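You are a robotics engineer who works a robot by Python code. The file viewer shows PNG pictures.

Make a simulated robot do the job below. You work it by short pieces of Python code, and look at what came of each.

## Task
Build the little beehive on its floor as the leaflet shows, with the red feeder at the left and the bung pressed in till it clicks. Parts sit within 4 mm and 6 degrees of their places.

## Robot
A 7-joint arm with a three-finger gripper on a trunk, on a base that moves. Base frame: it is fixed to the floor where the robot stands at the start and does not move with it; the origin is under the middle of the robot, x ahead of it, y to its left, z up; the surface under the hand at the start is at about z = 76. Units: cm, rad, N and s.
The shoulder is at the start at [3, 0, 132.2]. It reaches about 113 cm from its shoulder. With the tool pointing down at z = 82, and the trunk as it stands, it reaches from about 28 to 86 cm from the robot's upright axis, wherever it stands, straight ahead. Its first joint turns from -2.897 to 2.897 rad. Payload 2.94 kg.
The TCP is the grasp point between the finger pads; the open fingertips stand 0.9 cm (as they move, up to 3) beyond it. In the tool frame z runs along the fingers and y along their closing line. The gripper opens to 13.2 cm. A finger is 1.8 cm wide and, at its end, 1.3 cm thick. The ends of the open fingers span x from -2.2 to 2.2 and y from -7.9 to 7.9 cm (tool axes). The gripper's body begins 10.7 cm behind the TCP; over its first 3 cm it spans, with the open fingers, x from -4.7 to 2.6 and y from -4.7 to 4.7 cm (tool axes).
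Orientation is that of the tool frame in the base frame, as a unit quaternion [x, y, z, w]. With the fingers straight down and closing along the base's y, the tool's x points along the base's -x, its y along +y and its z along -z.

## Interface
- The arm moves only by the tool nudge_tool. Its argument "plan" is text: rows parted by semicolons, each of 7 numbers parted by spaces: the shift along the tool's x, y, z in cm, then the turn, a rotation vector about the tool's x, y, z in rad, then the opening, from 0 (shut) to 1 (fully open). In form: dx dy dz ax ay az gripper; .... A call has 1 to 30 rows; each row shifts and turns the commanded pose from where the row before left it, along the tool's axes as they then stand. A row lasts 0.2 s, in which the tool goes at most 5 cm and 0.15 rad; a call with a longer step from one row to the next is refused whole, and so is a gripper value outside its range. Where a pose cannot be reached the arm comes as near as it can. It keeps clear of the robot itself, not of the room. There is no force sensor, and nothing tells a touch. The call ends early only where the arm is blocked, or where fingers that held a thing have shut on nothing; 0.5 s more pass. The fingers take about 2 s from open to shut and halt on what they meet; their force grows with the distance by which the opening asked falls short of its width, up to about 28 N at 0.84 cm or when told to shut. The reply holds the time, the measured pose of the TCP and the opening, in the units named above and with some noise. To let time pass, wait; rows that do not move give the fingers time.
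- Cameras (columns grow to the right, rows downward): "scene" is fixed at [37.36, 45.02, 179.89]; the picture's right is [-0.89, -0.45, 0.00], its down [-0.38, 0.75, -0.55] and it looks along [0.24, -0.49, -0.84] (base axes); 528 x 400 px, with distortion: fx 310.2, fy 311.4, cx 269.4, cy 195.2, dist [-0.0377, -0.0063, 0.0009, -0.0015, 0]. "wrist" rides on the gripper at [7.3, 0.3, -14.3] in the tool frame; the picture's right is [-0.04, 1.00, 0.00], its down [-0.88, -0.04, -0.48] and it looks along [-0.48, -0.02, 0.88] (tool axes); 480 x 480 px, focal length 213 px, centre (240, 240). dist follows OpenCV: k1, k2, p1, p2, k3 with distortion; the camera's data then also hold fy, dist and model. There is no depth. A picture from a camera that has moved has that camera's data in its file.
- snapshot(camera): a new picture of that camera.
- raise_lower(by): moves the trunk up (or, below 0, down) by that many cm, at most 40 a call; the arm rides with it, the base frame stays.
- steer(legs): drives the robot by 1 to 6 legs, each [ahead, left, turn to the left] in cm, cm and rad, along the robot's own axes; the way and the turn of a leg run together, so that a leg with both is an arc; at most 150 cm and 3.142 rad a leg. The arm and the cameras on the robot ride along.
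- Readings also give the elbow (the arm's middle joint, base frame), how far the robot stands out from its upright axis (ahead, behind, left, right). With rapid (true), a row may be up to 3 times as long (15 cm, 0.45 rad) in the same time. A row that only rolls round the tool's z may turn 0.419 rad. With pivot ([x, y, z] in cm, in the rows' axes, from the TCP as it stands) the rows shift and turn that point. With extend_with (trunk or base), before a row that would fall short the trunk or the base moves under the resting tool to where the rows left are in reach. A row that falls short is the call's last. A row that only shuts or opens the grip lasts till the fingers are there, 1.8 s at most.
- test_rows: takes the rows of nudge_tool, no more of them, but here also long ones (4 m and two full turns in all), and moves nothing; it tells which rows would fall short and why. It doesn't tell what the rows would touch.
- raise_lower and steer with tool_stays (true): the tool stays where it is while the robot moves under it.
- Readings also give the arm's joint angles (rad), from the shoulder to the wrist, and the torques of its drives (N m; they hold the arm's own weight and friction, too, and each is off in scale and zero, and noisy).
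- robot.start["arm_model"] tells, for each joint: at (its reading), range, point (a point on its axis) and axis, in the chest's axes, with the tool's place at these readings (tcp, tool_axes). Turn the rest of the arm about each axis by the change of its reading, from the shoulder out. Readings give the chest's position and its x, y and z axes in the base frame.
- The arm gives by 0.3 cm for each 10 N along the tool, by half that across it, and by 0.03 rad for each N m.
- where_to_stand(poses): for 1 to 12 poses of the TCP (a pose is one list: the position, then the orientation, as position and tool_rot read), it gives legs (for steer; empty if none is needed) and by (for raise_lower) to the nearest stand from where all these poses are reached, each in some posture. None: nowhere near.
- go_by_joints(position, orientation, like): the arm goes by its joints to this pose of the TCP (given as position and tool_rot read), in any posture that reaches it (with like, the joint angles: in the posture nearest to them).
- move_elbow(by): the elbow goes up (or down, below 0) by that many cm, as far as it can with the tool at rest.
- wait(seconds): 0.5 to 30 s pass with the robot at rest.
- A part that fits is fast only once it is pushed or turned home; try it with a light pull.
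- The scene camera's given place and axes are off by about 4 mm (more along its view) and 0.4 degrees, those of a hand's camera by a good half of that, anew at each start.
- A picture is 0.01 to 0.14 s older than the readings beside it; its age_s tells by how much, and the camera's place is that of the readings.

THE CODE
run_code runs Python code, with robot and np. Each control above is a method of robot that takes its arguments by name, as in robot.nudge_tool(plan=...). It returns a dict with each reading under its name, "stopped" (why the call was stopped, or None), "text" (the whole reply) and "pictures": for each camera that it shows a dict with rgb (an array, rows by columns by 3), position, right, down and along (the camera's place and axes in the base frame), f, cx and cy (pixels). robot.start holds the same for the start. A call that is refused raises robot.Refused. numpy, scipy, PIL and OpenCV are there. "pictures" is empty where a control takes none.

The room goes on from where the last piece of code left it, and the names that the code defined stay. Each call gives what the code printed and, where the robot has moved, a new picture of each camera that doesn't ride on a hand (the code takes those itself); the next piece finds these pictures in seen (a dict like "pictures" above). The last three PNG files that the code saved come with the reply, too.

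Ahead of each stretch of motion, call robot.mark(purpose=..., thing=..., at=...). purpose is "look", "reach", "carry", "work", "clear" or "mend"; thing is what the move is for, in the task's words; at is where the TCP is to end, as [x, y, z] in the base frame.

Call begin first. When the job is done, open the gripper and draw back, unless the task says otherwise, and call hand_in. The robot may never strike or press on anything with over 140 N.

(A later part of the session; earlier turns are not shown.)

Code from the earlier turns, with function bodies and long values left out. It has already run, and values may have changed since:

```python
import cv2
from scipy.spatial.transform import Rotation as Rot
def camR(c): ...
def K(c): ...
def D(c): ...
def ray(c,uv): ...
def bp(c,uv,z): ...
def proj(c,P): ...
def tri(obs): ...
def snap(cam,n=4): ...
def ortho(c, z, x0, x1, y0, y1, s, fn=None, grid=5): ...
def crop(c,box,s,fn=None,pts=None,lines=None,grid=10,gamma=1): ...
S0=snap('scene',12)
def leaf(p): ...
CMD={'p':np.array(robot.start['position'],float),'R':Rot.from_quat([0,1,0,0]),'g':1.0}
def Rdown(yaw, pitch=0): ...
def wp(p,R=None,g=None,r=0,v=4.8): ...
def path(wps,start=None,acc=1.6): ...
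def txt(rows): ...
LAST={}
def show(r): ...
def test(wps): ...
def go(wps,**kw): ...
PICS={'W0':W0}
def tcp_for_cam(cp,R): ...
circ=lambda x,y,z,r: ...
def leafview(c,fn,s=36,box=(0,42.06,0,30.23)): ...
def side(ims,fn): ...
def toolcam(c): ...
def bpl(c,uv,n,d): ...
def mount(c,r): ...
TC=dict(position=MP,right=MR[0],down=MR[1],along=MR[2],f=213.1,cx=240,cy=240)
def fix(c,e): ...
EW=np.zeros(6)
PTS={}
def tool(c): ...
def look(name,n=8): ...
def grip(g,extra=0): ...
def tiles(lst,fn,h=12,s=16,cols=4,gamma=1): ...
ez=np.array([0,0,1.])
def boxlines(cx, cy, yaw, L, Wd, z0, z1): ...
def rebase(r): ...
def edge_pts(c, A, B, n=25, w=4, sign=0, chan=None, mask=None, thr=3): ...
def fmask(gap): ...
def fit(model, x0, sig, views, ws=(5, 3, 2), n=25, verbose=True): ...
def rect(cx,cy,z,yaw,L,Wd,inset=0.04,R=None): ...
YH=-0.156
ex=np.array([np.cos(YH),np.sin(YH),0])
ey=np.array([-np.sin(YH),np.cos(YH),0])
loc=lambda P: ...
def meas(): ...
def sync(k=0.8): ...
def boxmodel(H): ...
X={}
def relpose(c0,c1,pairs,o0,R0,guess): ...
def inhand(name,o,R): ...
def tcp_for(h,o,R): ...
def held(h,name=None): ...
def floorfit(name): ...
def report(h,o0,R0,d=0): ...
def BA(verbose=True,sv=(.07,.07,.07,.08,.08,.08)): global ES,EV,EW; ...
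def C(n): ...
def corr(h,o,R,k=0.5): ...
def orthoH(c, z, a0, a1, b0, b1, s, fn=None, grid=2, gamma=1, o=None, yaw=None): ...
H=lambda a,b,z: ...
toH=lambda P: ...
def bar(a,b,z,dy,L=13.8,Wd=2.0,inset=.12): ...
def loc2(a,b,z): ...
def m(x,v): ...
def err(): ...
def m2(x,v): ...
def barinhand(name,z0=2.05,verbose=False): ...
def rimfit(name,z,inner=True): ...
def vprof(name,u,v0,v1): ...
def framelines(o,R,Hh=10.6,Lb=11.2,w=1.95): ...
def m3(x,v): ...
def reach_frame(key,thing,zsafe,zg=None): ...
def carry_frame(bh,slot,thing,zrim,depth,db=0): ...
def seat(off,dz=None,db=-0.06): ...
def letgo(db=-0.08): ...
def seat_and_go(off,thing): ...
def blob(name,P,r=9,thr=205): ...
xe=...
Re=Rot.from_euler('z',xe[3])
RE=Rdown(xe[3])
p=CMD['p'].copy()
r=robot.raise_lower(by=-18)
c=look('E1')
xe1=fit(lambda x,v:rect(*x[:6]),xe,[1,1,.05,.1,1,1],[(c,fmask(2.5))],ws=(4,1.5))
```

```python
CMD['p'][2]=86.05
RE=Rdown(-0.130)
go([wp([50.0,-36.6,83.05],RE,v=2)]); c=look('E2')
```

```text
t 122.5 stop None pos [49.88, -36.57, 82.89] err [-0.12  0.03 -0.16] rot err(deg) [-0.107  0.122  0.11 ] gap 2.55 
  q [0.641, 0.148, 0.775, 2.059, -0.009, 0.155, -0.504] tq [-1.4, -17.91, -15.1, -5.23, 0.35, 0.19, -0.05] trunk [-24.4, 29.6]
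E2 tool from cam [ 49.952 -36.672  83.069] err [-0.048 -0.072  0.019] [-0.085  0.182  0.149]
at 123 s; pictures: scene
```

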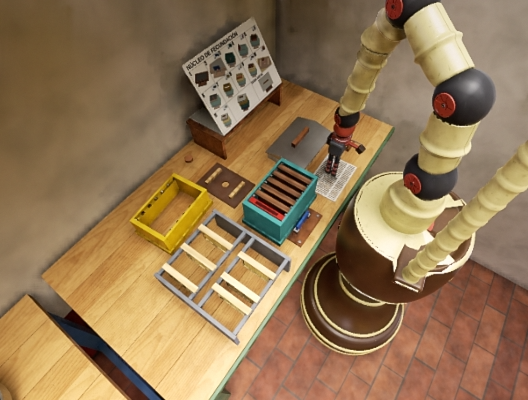

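```python
xe2=fit(lambda x,v:rect(*x[:6]),xe1,[1,1,.05,.1,1,1],[(C('E2'),fmask(2.5))],ws=(4,1.5))
pe=(xe1[:2]+xe2[:2])/2
go([wp([pe[0]+.05,pe[1],79.7],RE,v=1.5)]); c=look('E3')
xe3=fit(lambda x,v:rect(*x[:6]),xe2,[1,1,.05,.1,1,1],[(c,fmask(2.5))],ws=(4,1.5))
grip(0); c=look('E4')
def plate_in_hand(name,L,Wd,z0,gap,tilt=.05,verbose=True,x0=None):
    t=fix(TC,EW); t['rgb']=PICS[name]['rgb']
    x=fit(lambda x,v:rect(*x[:3],0,L,Wd,R=Rot.from_rotvec(x[3:6])),[0,0,z0,0,0,0] if x0 is None else x0,[1,1,1,tilt,tilt,.1],[(t,fmask(gap))],ws=(4,2,1.5),verbose=verbose)
    return x
xh_e=plate_in_hand('E4',xe3[4],xe3[5],3.3,.8)
crop(c,(60,80,420,360),4,'a.png',gamma=1.2)
```

```text
fit [ 50.116 -36.404  76.297  -0.13   20.315  13.971] [(0, 0, 23, -0.0), (0, 1, 4, 0.0), (0, 2, 25, -0.0), (0, 3, 25, -0.0)]
t 123.5 stop None pos [50.07, -36.5, 79.42] err [-0.056 -0.058 -0.28 ] rot err(deg) [-0.107  0.122  0.11 ] gap 2.55 
  q [0.635, 0.222, 0.819, 2.007, -0.017, 0.091, -0.489] tq [-2.05, -19.91, -14.4, -3.84, 0.3, 0.21, -0.09] trunk [-24.4, 29.6]
E3 tool from cam [ 50.137 -36.339  79.595] err [ 0.01   0.103 -0.105] [-0.039  0.123  0.157]
fit [ 50.137 -36.116  76.297  -0.13   20.239  13.923] [(0, 0, 22, 0.0), (0, 1, 4, -0.0), (0, 2, 25, -0.0), (0, 3, 25, 0.0)]
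t 124.7 stop None pos [50.18, -36.51, 79.59] err [ 0.054 -0.068 -0.11 ] rot err(deg) [-0.221  0.129  0.11 ] gap 0.6 
  q [0.634, 0.22, 0.819, 2.007, -0.024, 0.093, -0.48] tq [-2.08, -19.71, -14.85, -4.77, 0.24, 0.28, 0.04] trunk [-24.4, 29.6]
E4 tool from cam [ 50.117 -36.412  79.583] err [-0.009  0.03  -0.117] [-0.157  0.08   0.13 ]
fit [ 0.039  0.326  3.369 -0.    -0.     0.002] [(0, 0, 25, -0.0), (0, 1, 25, -0.1), (0, 2, 25, 0.0), (0, 3, 2, -0.0)]
at 125 s; pictures: scene, a.png
```

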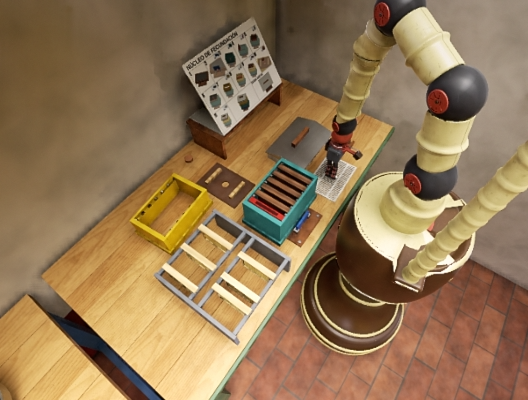

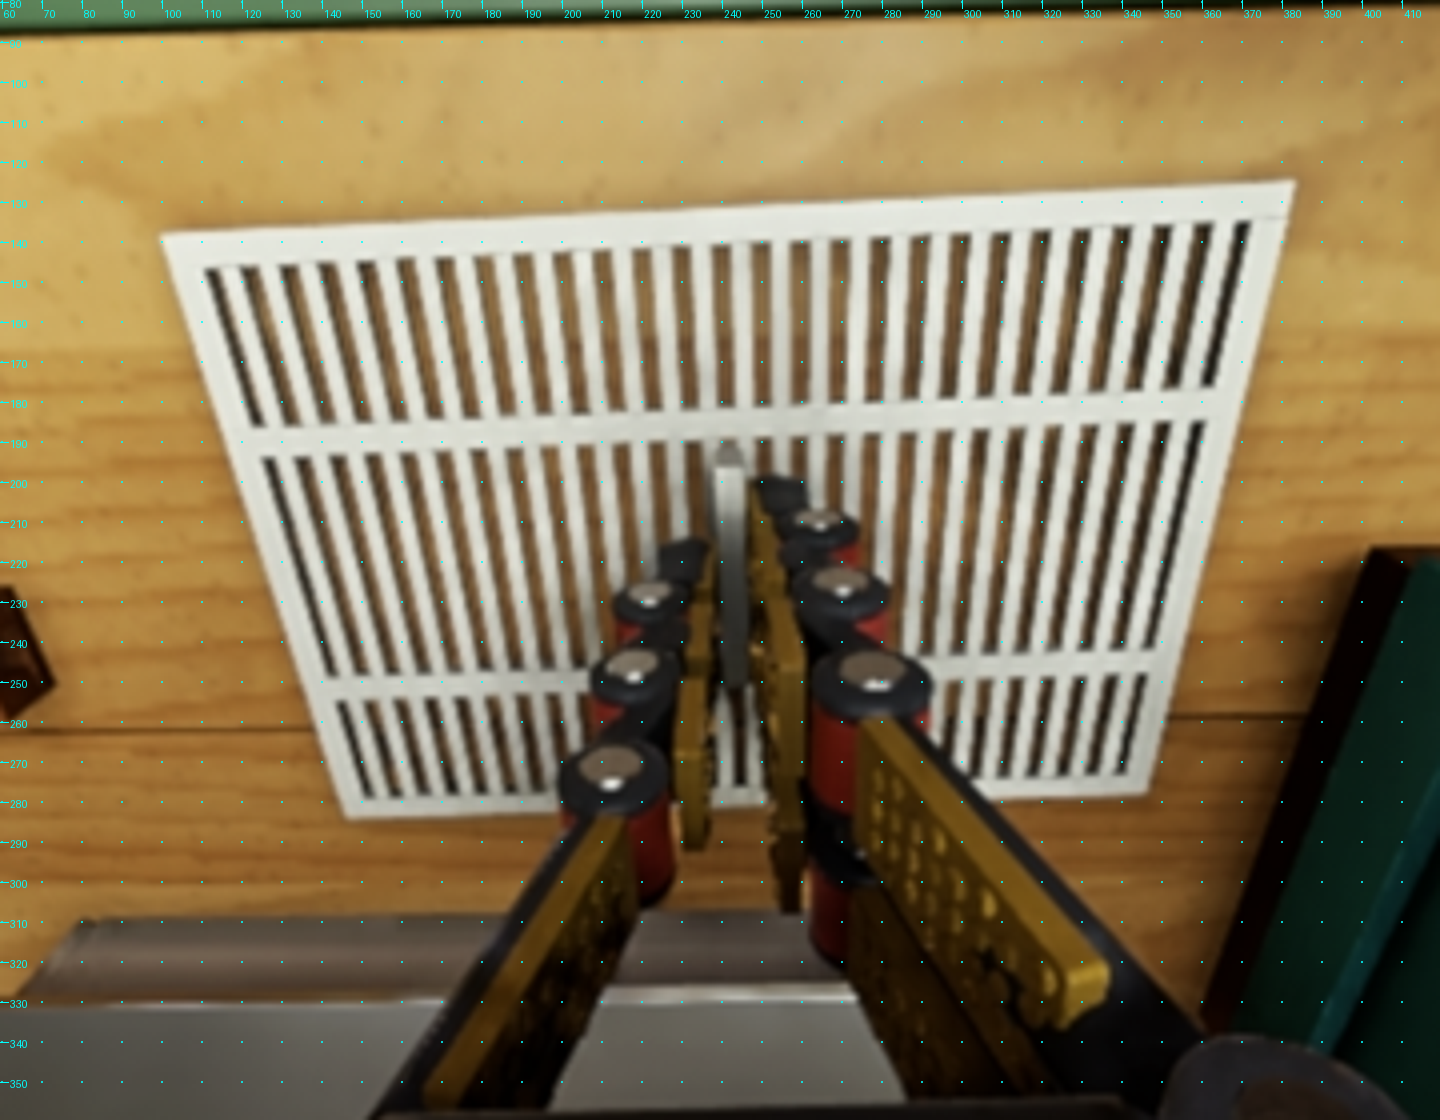

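```python
t=fix(TC,EW); UV=np.array([(99.5,138),(383.5,124.3),(346.5,277.8),(146,284.3)])
Q=np.array([bp(t,uv,3.25) for uv in UV]); print(Q,Q.mean(0),np.linalg.norm(Q-np.roll(Q,1,0),axis=1))
xh_e=plate_in_hand('E4',20.8,13.85,3.25,.8)
he=(xh_e[:3],Rot.from_rotvec(xh_e[3:])*Rdown(0).inv())
YB=YH+0.0045; RB=Rot.from_euler('z',YB); BC=np.array([0.16,0.1])
pt,Rt=tcp_for(he,H(*BC,93.0),RB); print(pt)
robot.mark(purpose='carry',thing='white queen excluder grid',at=list(pt-1.5*ez))
p=CMD['p'].copy()
go([wp(p+ez*1.5,None,v=2),wp([p[0],p[1],101],None,r=4),wp([pt[0],pt[1],100],Rt,r=3),wp(pt,Rt,v=2)])
c=look('E5'); x5=plate_in_hand('E5',20.8,13.85,3.25,.8); xh=rimfit('E5',91.8,False)
o,R=held(he,'E5'); print('off',toH(o)-toH(xh[:3]),np.degrees((R*Rot.from_euler('z',-xh[3])).as_rotvec()))
crop(c,(60,90,420,320),4.3,'a.png',gamma=.8)
```

```text
[[  7.018 -10.344   3.25 ]
 [  7.009  10.355   3.25 ]
 [ -6.844  10.379   3.25 ]
 [ -6.819 -10.402   3.25 ]] [ 0.091 -0.003  3.25 ] [13.836 20.7   13.854 20.782]
fit [ 0.079 -0.019  3.273 -0.001 -0.001  0.002] [(0, 0, 25, -0.0), (0, 1, 25, 0.0), (0, 2, 25, -0.0), (0, 3, 3, 0.0)]
[ 61.949 -11.536  96.273]
t 128.8 stop None pos [62.01, -11.5, 96.2] err [ 0.061  0.036 -0.073] rot err(deg) [ 0.046 -0.195  0.163] gap 0.6 
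  q [-0.112, -0.014, 0.6, 2.033, -0.005, 0.517, 0.264] tq [-1.65, -17.12, -16.84, -9.87, 0.23, 0.16, -0.04] trunk [-24.4, 29.6]
E5 tool from cam [ 62.088 -11.319  96.267] err [ 0.14   0.217 -0.005] [-0.142 -0.181  0.134]
fit [ 0.107 -0.008  3.258  0.003 -0.001  0.003] [(0, 0, 25, -0.0), (0, 1, 25, 0.0), (0, 2, 25, -0.0), (0, 3, 3, 0.0)]
rim [ 0.256  0.194 91.871] 0.19175676799212985
off [0.019 0.135 1.123] [-0.142 -0.181  0.2  ]
at 129 s; pictures: scene, a.png
```

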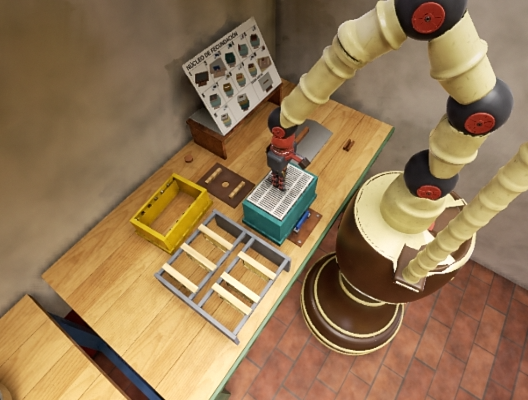

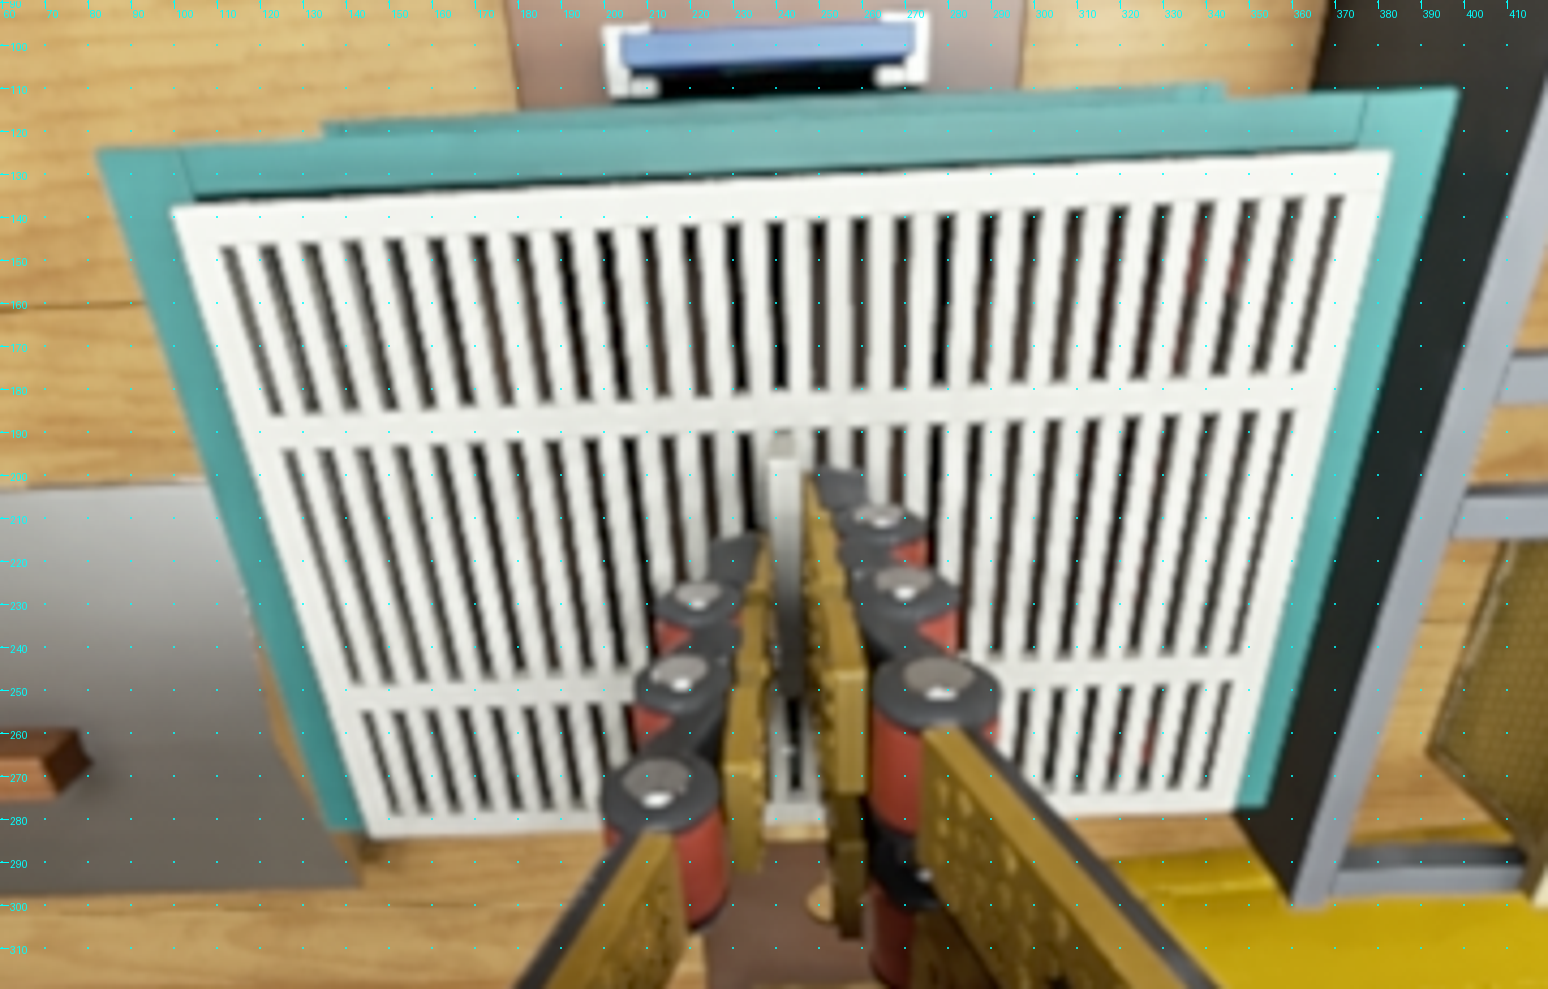

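```python
p=CMD['p']-0.12*ey; R=Rot.from_euler('z',-0.0035)*CMD['R']
go([wp(p-0.35*ez,R,v=.5),wp(p-1.38*ez,R,v=.5)])
c=look('E6'); x6=plate_in_hand('E6',20.8,13.85,3.25,.8); xh=rimfit('E6',91.8,False)
o,R=held((x6[:3],Rot.from_rotvec(x6[3:])*Rdown(0).inv()),'E6'); print('off',toH(o)-toH(xh[:3]),np.degrees((R*Rot.from_euler('z',-xh[3])).as_rotvec()))
crop(c,(60,90,420,320),4.3,'a.png',gamma=.8)
```

```text
t 129.8 stop None pos [61.99, -11.56, 95.21] err [0.06  0.095 0.317] rot err(deg) [-0.262 -1.206  0.022] gap 0.6 
  q [-0.11, -0.005, 0.618, 2.033, -0.01, 0.473, 0.274] tq [-0.91, -13.28, -13.22, -6.66, 0.2, 0.69, -0.01] trunk [-24.4, 29.6]
E6 tool from cam [ 62.191 -11.498  95.178] err [0.262 0.157 0.285] [-0.139 -1.042 -0.137]
fit [ 0.087  0.015  3.262  0.008 -0.03   0.003] [(0, 0, 25, 0.0), (0, 1, 25, -0.0), (0, 2, 25, 0.0), (0, 3, 3, -0.0)]
rim [ 0.278  0.175 91.823] 0.18616632804958178
off [0.168 0.037 0.092] [-0.882 -2.587 -0.274]
at 130 s; pictures: scene, a.png
```

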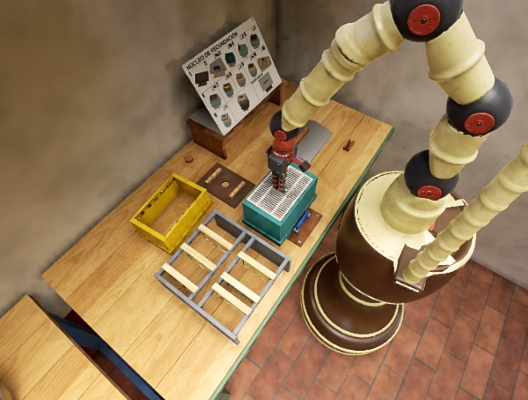

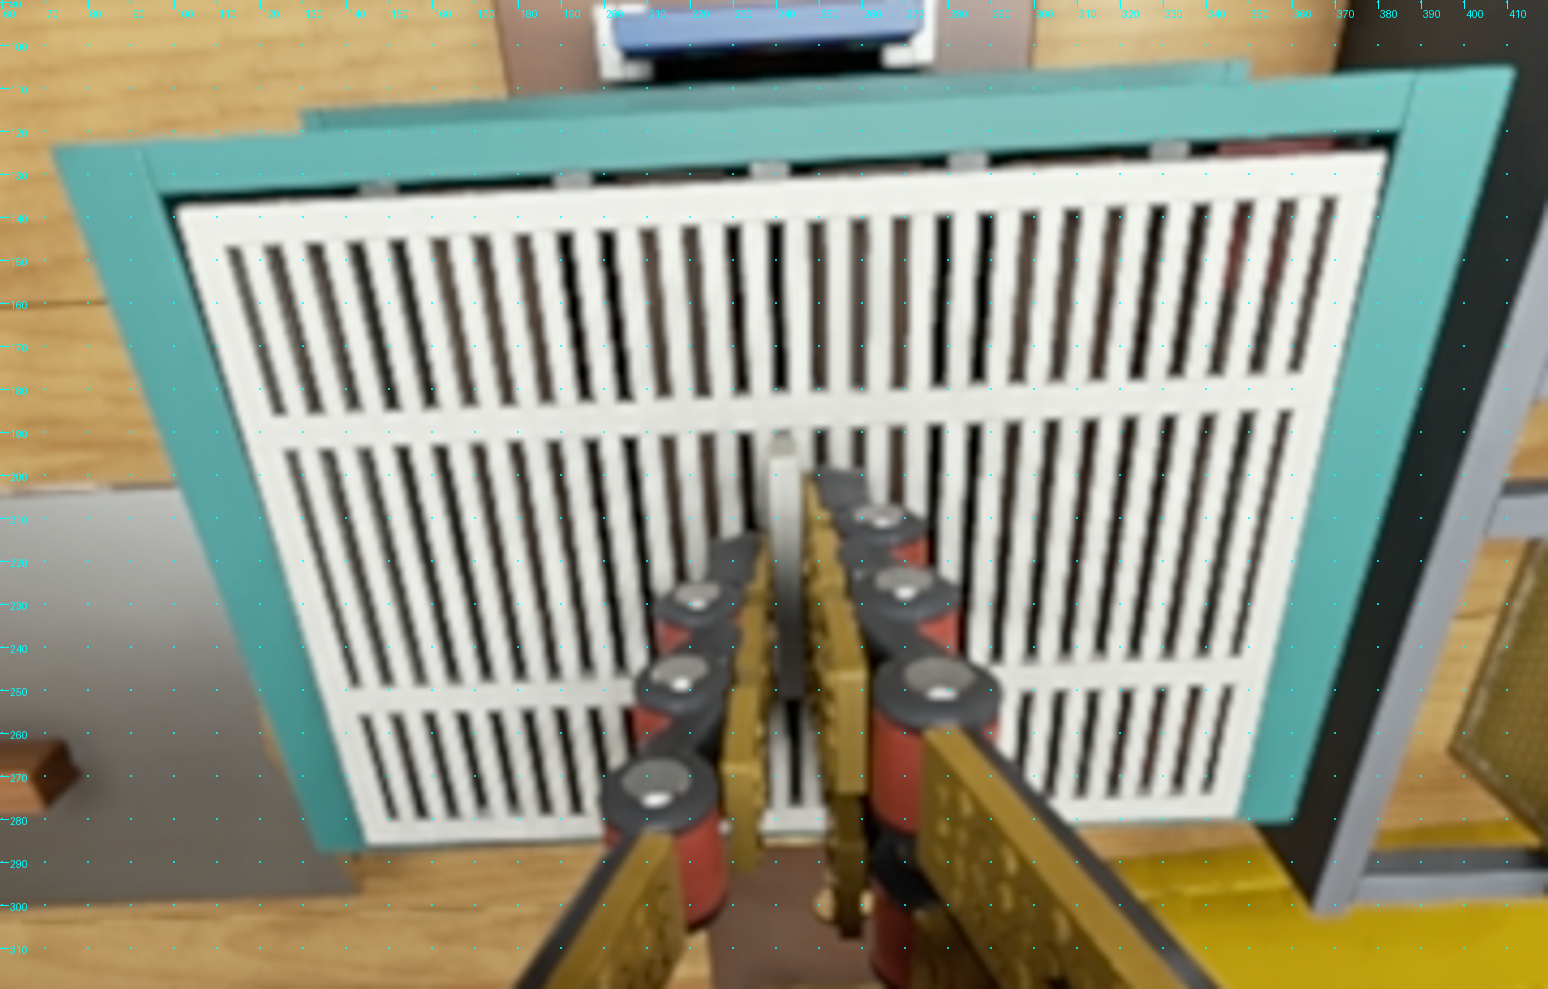

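```python
p=CMD['p'].copy(); R=Rot.from_euler('z',0.003)*CMD['R']
go([wp(p+0.3*ez-0.05*ex,R,v=.4),wp(p+0.3*ez-0.16*ex,R,v=.3),wp(p-0.16*ex-0.0*ez,R,v=.3)])
def platecheck(name,L,Wd,z0,gap,zr):
    c=look(name); x6=plate_in_hand(name,L,Wd,z0,gap); xh=rimfit(name,zr,False)
    o,R=held((x6[:3],Rot.from_rotvec(x6[3:])*Rdown(0).inv()),name); print('off',toH(o)-toH(xh[:3]),np.degrees((R*Rot.from_euler('z',-xh[3])).as_rotvec()))
    crop(c,(60,90,420,320),4.3,'a.png',gamma=.8)
platecheck('E7',20.8,13.85,3.25,.8,91.8)
```

```text
t 130.6 stop None pos [61.78, -11.45, 95.01] err [0.008 0.18  0.117] rot err(deg) [-0.026  0.385 -0.151] gap 0.6 
  q [-0.106, 0.007, 0.614, 2.026, 0.002, 0.499, 0.258] tq [-1.1, -16.86, -16.21, -8.63, 0.25, -0.03, 0.13] trunk [-24.4, 29.6]
E7 tool from cam [ 61.88  -11.496  94.976] err [0.109 0.134 0.083] [-0.064  0.453 -0.205]
fit [ 0.029 -0.011  3.262  0.001 -0.03   0.002] [(0, 0, 24, 0.0), (0, 1, 25, -0.1), (0, 2, 25, 0.0), (0, 3, 3, 0.1)]
rim [ 0.201  0.152 91.799] 0.1379822634597427
off [-0.09  -0.022 -0.085] [-0.421 -1.164 -0.071]
at 131 s; pictures: scene, a.png
```

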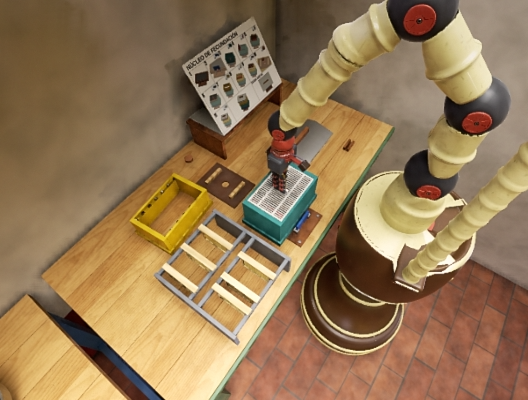

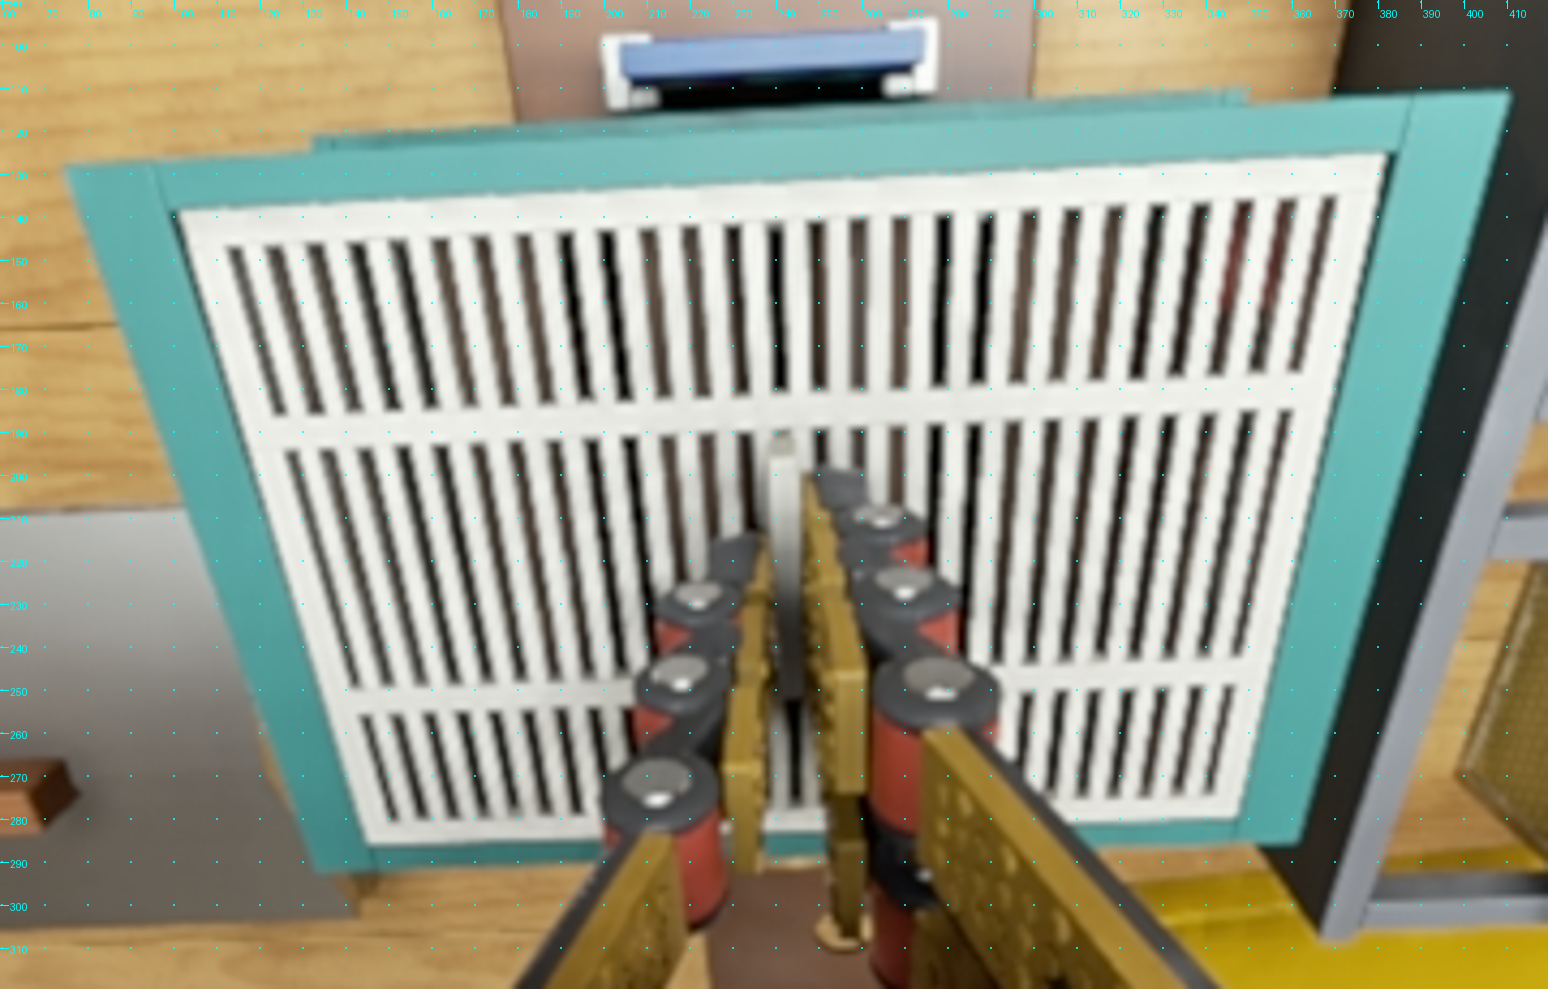

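```python
robot.mark(purpose='clear',thing='white queen excluder grid',at=list(CMD['p']+ez*5))
grip(0.2)
platecheck('E8',20.8,13.85,3.4,2.6,91.8)
cs=C('S')
print(tri([(cs,(206.3,189.3)),(C('Q5'),(379.5,339))]),tri([(cs,(163.7,241.2)),(C('K4'),(381.5,283.5))]))
for z in (85,85.6,86.2):
    q=np.array([bp(cs,uv,z) for uv in[(163.7,241.2),(129.5,220.5),(173,172.5),(206.3,189.3)]]); print(z,q.mean(0),np.linalg.norm(q-np.roll(q,1,0),axis=1),-np.arctan2(*(q[0]+q[1]-q[2]-q[3])[:2]))
```

```text
t 131.6 stop None pos [61.71, -11.66, 94.92] err [-0.062 -0.03   0.027] rot err(deg) [-0.191 -0.292 -0.151] gap 2.61 
  q [-0.11, 0.002, 0.62, 2.033, -0.01, 0.483, 0.274] tq [-1.46, -16.93, -16.76, -9.36, 0.29, 0.15, -0.07] trunk [-24.4, 29.6]
E8 tool from cam [ 61.753 -11.472  94.824] err [-0.019  0.158 -0.069] [-0.297 -0.12  -0.261]
fit [-0.019  0.053  3.261 -0.002  0.005 -0.   ] [(0, 0, 23, 0.0), (0, 1, 25, -0.0), (0, 2, 25, -0.0), (0, 3, 5, 0.1)]
rim [ 0.153  0.2   91.797] 0.10373421415543942
off [-0.09  -0.01  -0.235] [-0.186  0.202  0.006]
(array([87.694, -2.741, 86.616]), [array([-0.2, -0.5]), array([ 0.3, -1.1])]) (array([89.284, 21.045, 85.923]), [array([-0.1, -0.1]), array([ 0. , -0.2])])
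85 [96.991  8.224 85.   ] [24.281 15.773 24.197 15.995] -0.05174894875128091
85.6 [96.616  8.454 85.6  ] [24.127 15.673 24.044 15.894] -0.05174894875128122
86.2 [96.241  8.685 86.2  ] [23.974 15.573 23.892 15.793] -0.05174894875128156
at 132 s; pictures: scene, a.png
```

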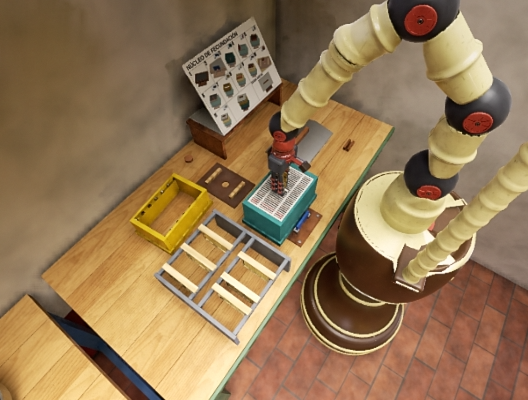

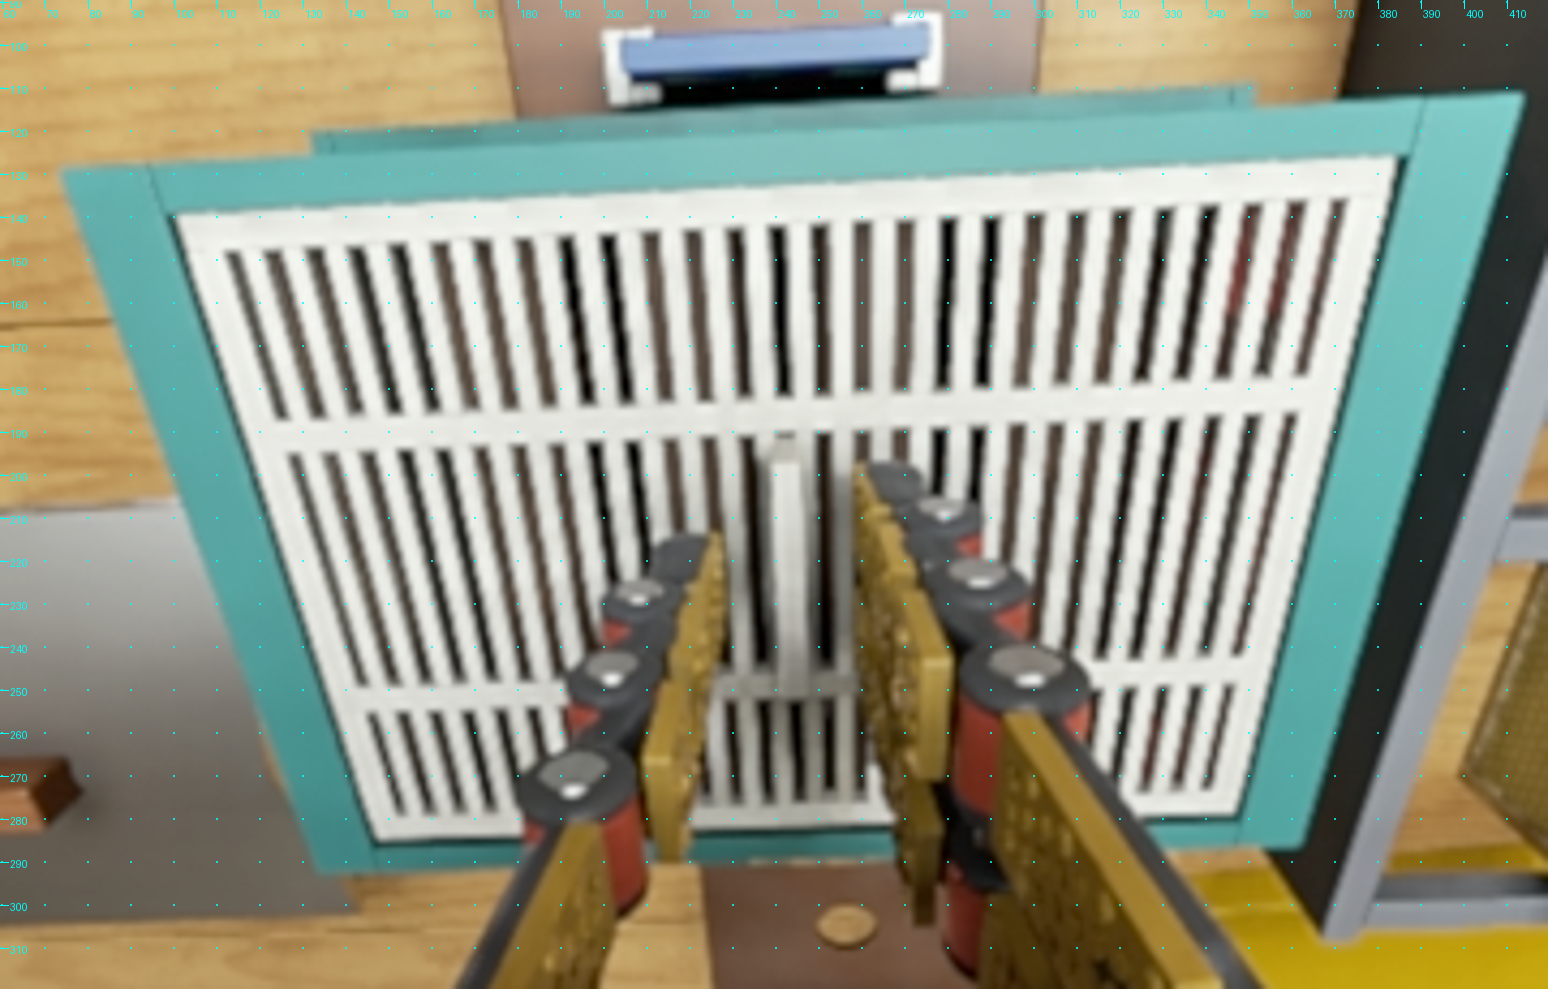

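```python
c=C('E1'); b0=bp(c,(365.5,197),78.05); print(toH(b0))
d=ray(c,(383,204.5)); s=((b0-c['position'])[:2]@d[:2])/(d[:2]@d[:2]); print(toH(c['position']+s*d))
xy=np.array([96.35,8.6,86.0,-0.052,24,15.62]); Ry=Rdown(xy[3]+np.pi/2); p=CMD['p'].copy()
robot.mark(purpose='reach',thing='yellow box',at=[89.33,8.97,81.9])
W=[wp([p[0],p[1],101],None,0.22,r=3),wp([89.33,8.9,99],Ry,0.34,r=3),wp([89.33,8.9,93],Ry,0.34)]
test(W); go(W); c=look('Y1')
xy1=fit(lambda x,v:rect(*x[:4],24,15.62)+rect(*x[:4],20.95,14.05),xy[:4],[1,1,1,.1],[(c,fmask(4.6))],ws=(5,3,1.5))
crop(c,(0,0,480,400),3,'w.png',grid=20,gamma=.8,lines=boxlines(*xy1[[0,1,3]],24,15.62,xy1[2],xy1[2]))
```

```text
[ -8.257 -13.235  78.05 ]
[ -8.428 -13.147  80.985]
17 rows: every row is in reach
t 136.2 stop None pos [89.2, 9.01, 92.87] err [-0.13  0.11 -0.13] rot err(deg) [-0.333 -0.316  0.142] gap 4.55 
  q [-0.356, 0.7, 0.356, 1.189, -0.009, 0.888, -1.157] tq [-1.93, -34.91, -23.72, -12.92, 0.27, 0.38, -0.03] trunk [-24.4, 29.6]
Y1 tool from cam [89.085  9.065 93.005] err [-0.245  0.165  0.005] [-0.37  -0.141  0.088]
fit [96.467  8.854 86.057 -0.063] [(0, 0, 9, -0.1), (0, 1, 25, 0.1), (0, 2, 25, 0.3), (0, 3, 23, 0.3), (0, 4, 7, -0.4), (0, 5, 25, -0.1), (0, 6, 25, -0.3), (0, 7, 25, -0.1)]
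at 136 s; pictures: scene, w.png
```

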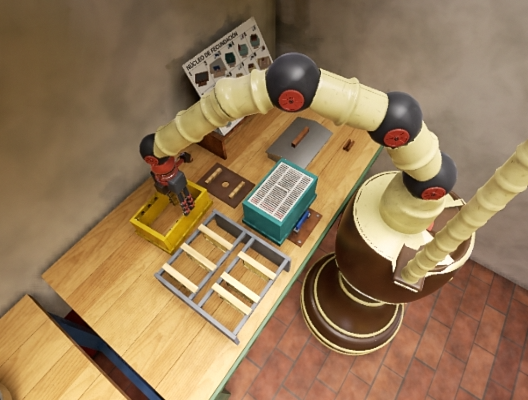

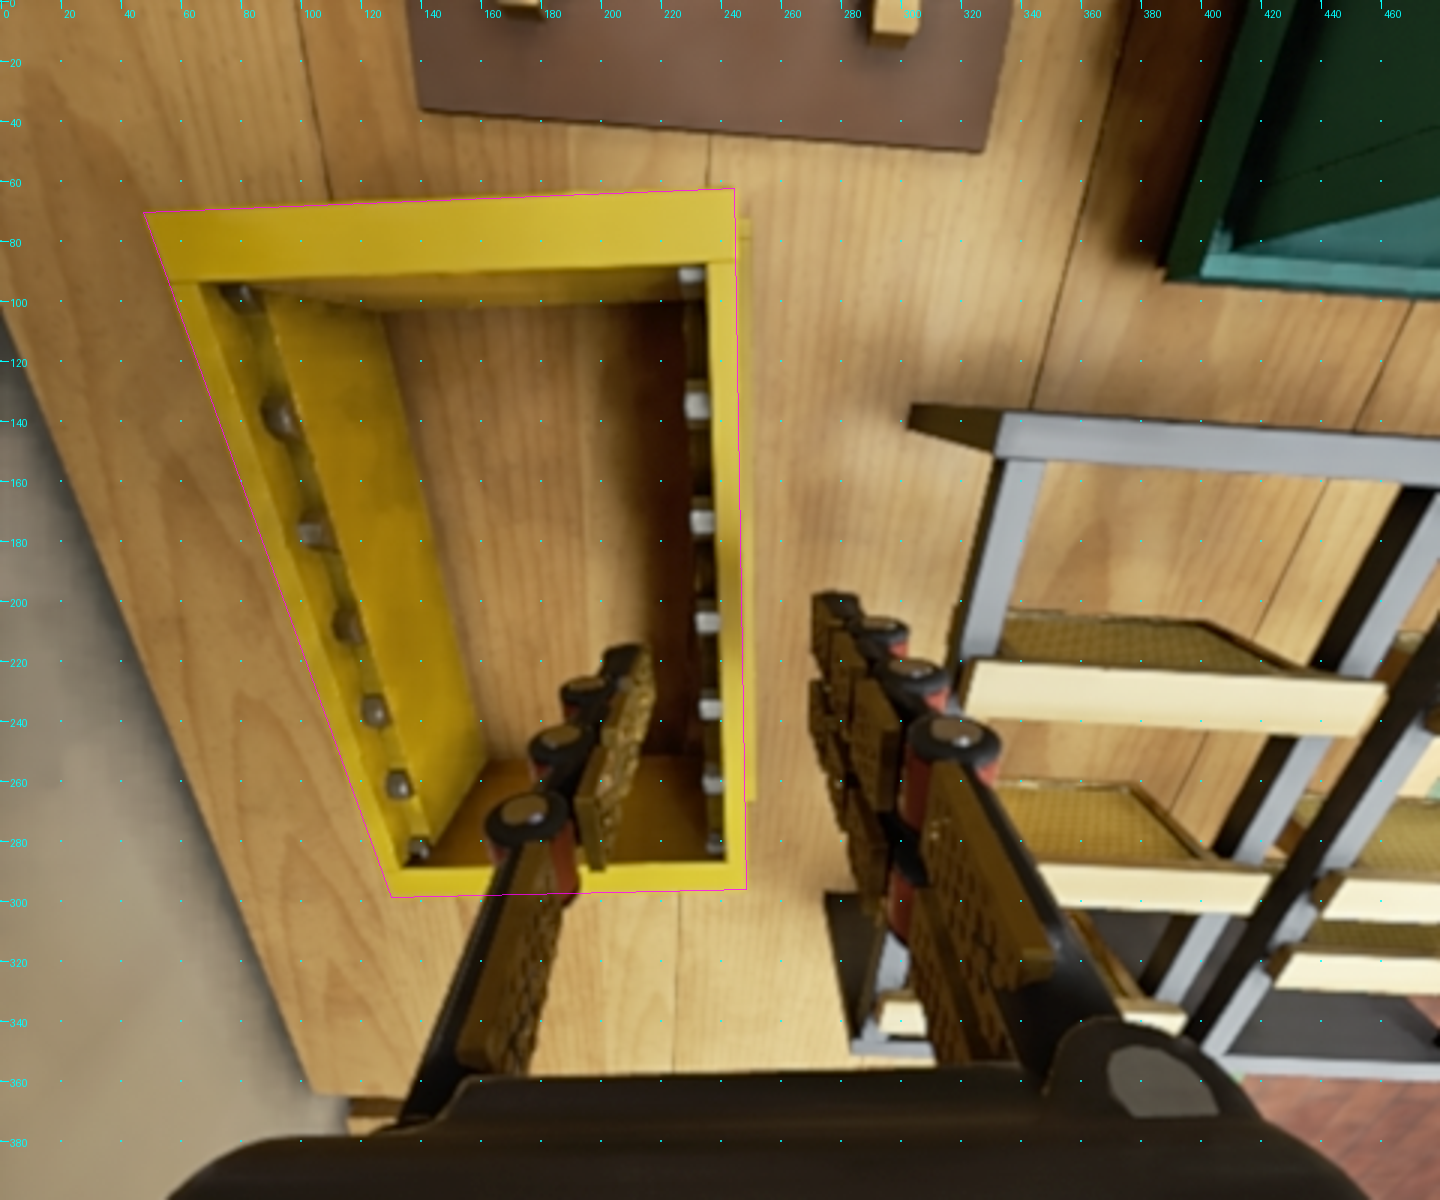

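```python
Ry=Rdown(xy1[3]+np.pi/2); pg=xy1[:3]-7.03*np.array([np.cos(xy1[3]),np.sin(xy1[3]),0])-np.array([-0.18,0.13,0]); print(pg)
go([wp([pg[0],pg[1],89.5],Ry,0.32,r=1),wp([pg[0],pg[1],82.35],Ry,0.27,v=3)])
c=look('Y2')
grip(0)
robot.mark(purpose='carry',thing='yellow box',at=list(H(-7,0,96.9)))
go([wp([pg[0],pg[1],86.5],Ry,v=1.5)])
c=look('Y4')
side([crop(C('Y2'),(0,0,400,400),2,grid=20,gamma=.7,lines=boxlines(*xy1[[0,1,3]],24,15.62,xy1[2],xy1[2])),crop(c,(0,0,400,400),2,grid=20,gamma=.7)],'a.png')
```

```text
[89.631  9.164 86.057]
t 138.2 stop None pos [89.55, 9.11, 82.21] err [-0.081 -0.054 -0.14 ] rot err(deg) [-0.412 -0.23   0.187] gap 3.62 
  q [-0.356, 0.852, 0.396, 1.117, -0.01, 0.768, -1.147] tq [-1.1, -36.71, -23.5, -11.99, 0.25, 0.3, -0.05] trunk [-24.4, 29.6]
Y2 tool from cam [89.617  9.172 82.122] err [-0.014  0.008 -0.228] [-0.402 -0.194  0.245]
t 139.8 stop None pos [89.58, 9.12, 82.2] err [-0.051 -0.044 -0.15 ] rot err(deg) [0.005 0.162 0.187] gap 1.61 
  q [-0.353, 0.855, 0.394, 1.114, 0.002, 0.773, -1.157] tq [-1.76, -37.11, -23.28, -11.84, 0.38, 0.12, -0.11] trunk [-24.4, 29.6]
t 141.4 stop None pos [89.58, 9.11, 86.33] err [-0.051 -0.054 -0.17 ] rot err(deg) [-0.245 -0.073  0.187] gap 1.61 
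  q [-0.356, 0.792, 0.382, 1.143, -0.005, 0.817, -1.15] tq [-2.04, -39.99, -26.39, -13.45, 0.1, -0.05, -0.01] trunk [-24.4, 29.6]
Y4 tool from cam [89.506  9.18  86.364] err [-0.125  0.016 -0.136] [-0.286 -0.     0.18 ]
at 141 s; pictures: scene, a.png
```

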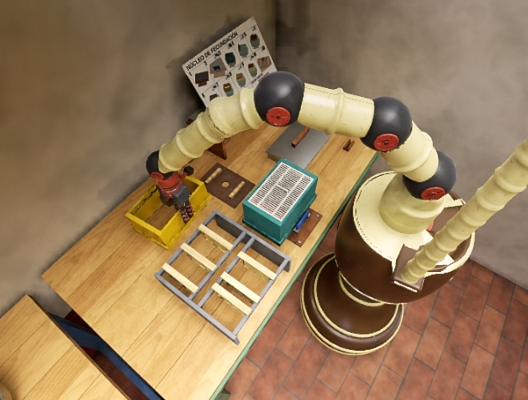

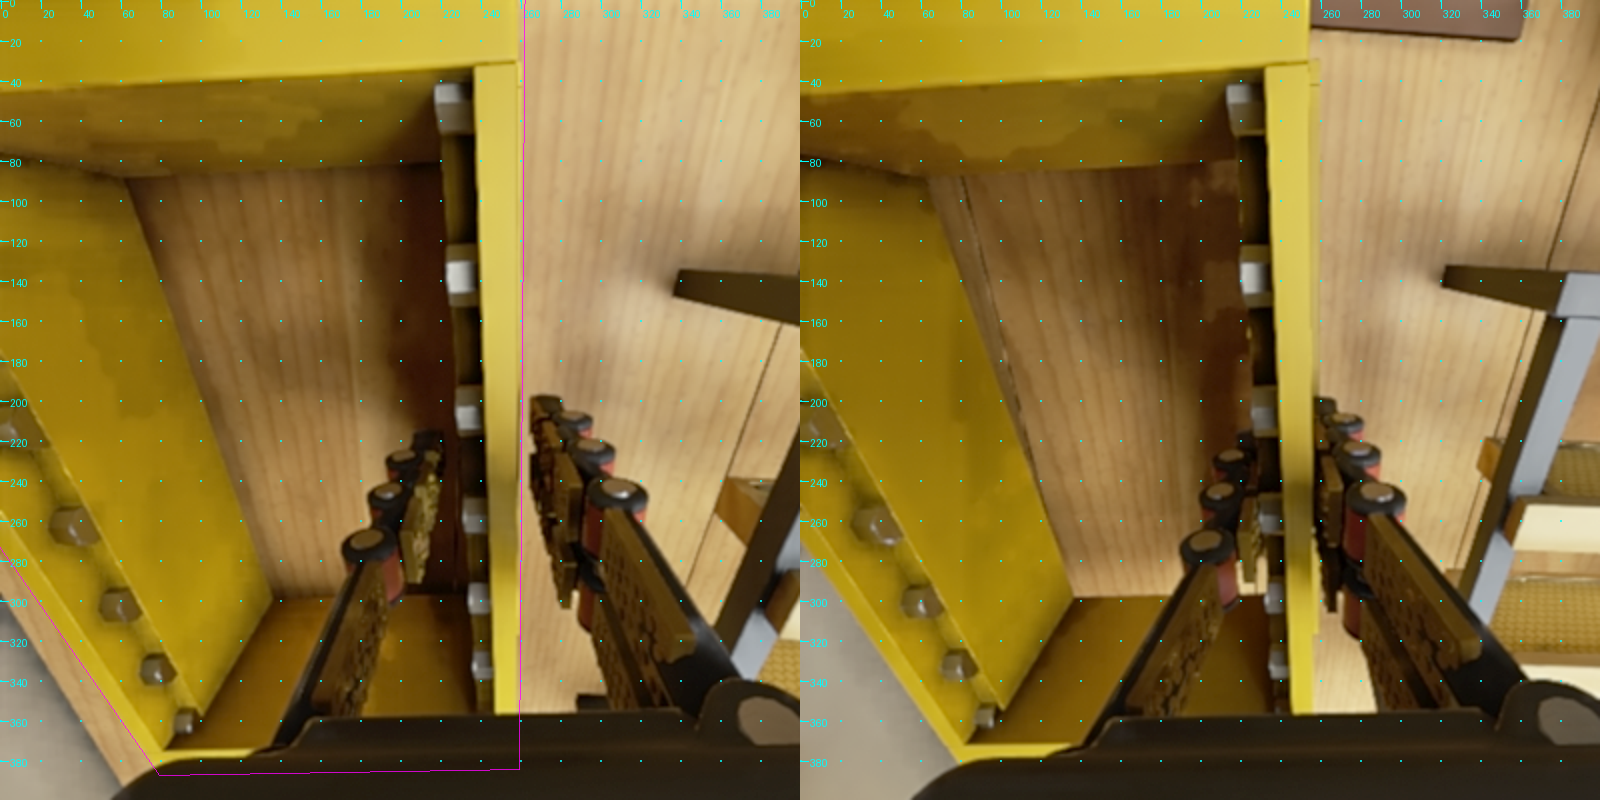

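```python
def boxmodel2(Hh):
    def m(x,v):
        R=Rot.from_rotvec([x[4],x[5],0])*Rot.from_euler('z',x[3]); o=x[:3]
        ot=rect(*o,0,24.0,15.62,R=R); it=rect(*o,0,20.9,14.05,R=R); ib=rect(*(o-R.apply([0,0,Hh])),0,20.9,12.5,inset=.08,R=R)
        return ot+it+[ib[0],ib[1],ib[2]]
    return m
mk=np.zeros((480,480),np.uint8); cv2.fillPoly(mk,[np.array([(0,480),(55,392),(120,376),(165,270),(205,212),(228,212),(228,352),(262,352),(262,192),(310,200),(350,340),(480,340),(480,480)])],1)
for n,x0 in (('Y2',np.r_[xy1+[.12,0,-.1,0],0,0]),('Y4',np.r_[xy1+[0.15,0,4.0,0],0,0.015])):
    X[n]=fit(boxmodel2(8.9),x0,[1,1,1,.1,.1,.1],[(C(n),mk)],ws=(5,3,2),n=40); print(np.degrees(X[n][3:]))
crop(C('Y4'),(0,0,400,410),2.5,'a.png',grid=20,gamma=.7,lines=[np.array(s) for s in boxmodel2(8.9)(X['Y4'],0)])
```

```text
fit [96.611  8.84  85.953 -0.064 -0.004  0.   ] [(0, 1, 19, 0.1), (0, 3, 27, 0.2), (0, 4, 9, 0.0), (0, 5, 22, -0.2), (0, 6, 25, -0.0), (0, 7, 36, -0.1), (0, 8, 3, 0.4), (0, 9, 40, 0.0), (0, 10, 34, 0.1)]
[-3.67  -0.215  0.006]
fit [96.66   8.856 90.071 -0.064 -0.007  0.02 ] [(0, 1, 20, 0.5), (0, 3, 31, 0.2), (0, 4, 9, -0.1), (0, 5, 22, -0.2), (0, 6, 25, -0.1), (0, 7, 36, -0.1), (0, 8, 6, 0.7), (0, 9, 40, 0.0), (0, 10, 34, 0.1)]
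[-3.668 -0.427  1.13 ]
at 141 s; pictures: a.png
```

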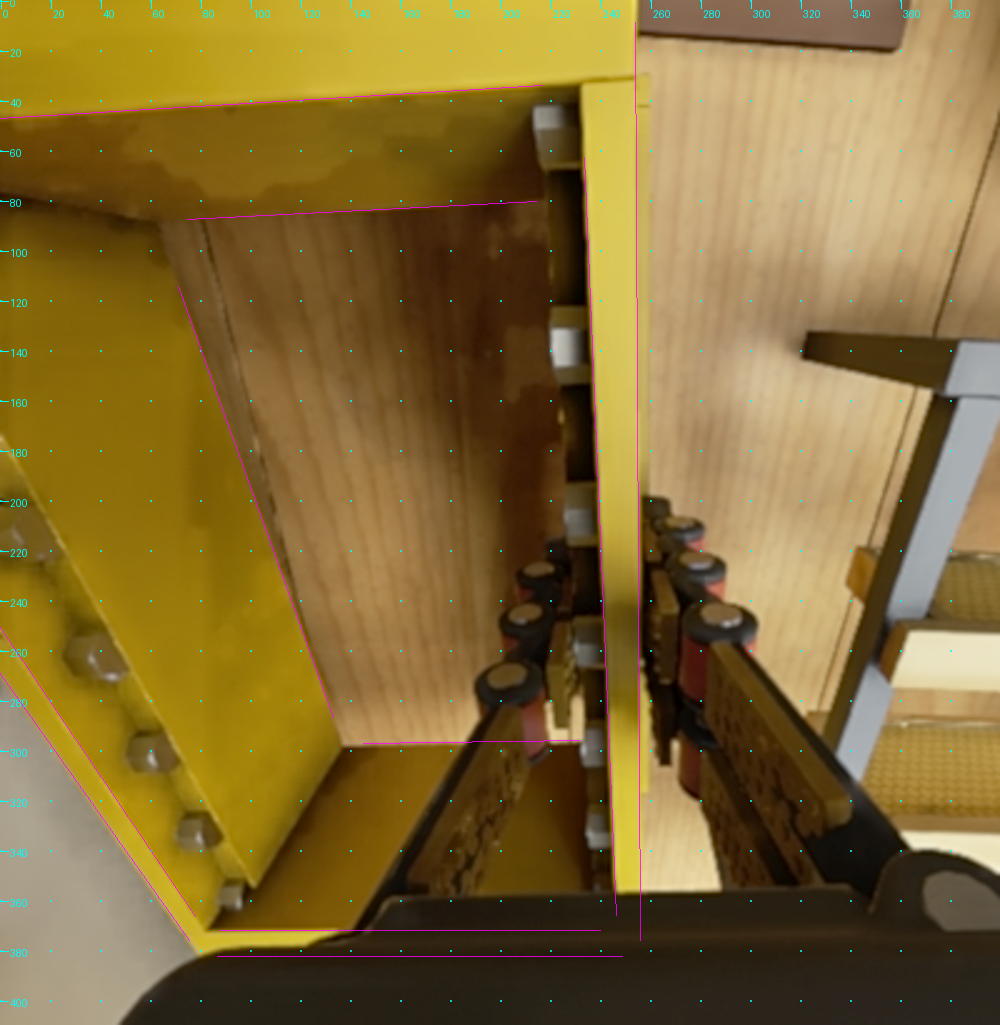

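```python
x=X['Y4']; hy=inhand('Y4',x[:3],Rot.from_rotvec([x[4]+0.002,x[5],0])*Rot.from_euler('z',x[3])); print(hy[0])
YB=YH+0.003; RB=Rot.from_euler('z',YB)
pt,Rt=tcp_for(hy,H(0.13,0.1,102.55),RB); pt=pt-[0.03,0.1,0]; print(pt)
p=CMD['p'].copy()
W=[wp([p[0],p[1],105],None,r=5),wp([pt[0],pt[1],104],Rt,r=3),wp(pt,Rt,v=1.6)]
test(W); go(W)
def supercheck(name):
    c=look(name); o,R=held(hy,name); e=(R*RB.inv()).as_rotvec()
    x=fit(boxmodel2(8.9),np.r_[o,YB+e[2],e[:2]],[1,1,1,.1,.1,.1],[(c,mk)],ws=(2,1.5),n=40,verbose=False)
    print('held',toH(o),np.degrees(e),'fit',toH(x[:3]),np.degrees([x[4],x[5],x[3]-YB]),'bottom',toH(o-R.apply([0,0,9.5])))
    crop(c,(40,60,330,320),4.2,'a.png',gamma=.7,lines=boxlines(*H(0.15,0.13,0)[:2],YB,20.95,14.05,91.8,91.8),pts=[PTS['N2']]); return c
c=supercheck('Y5')
```

```text
[-0.084 -7.161 -3.705]
[ 54.784 -10.669  98.704]
17 rows: every row is in reach
t 145.5 stop None pos [54.75, -10.51, 98.51] err [-0.034  0.159 -0.194] rot err(deg) [-0.171  0.009 -0.09 ] gap 1.61 
  q [-0.168, -0.209, 0.606, 2.218, -0.014, 0.504, -1.239] tq [-2.13, -13.05, -16.61, -11.16, 0.18, 0.01, -0.05] trunk [-24.4, 29.6]
Y5 tool from cam [ 54.789 -10.507  98.598] err [ 0.005  0.162 -0.106] [-0.269 -0.052 -0.081]
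held [  0.09    0.164 102.454] [-0.269 -0.052 -0.081] fit [  0.09    0.17  102.485] [-0.228  0.285 -0.02 ] bottom [ 0.105  0.122 92.955]
at 146 s; pictures: scene, a.png
```

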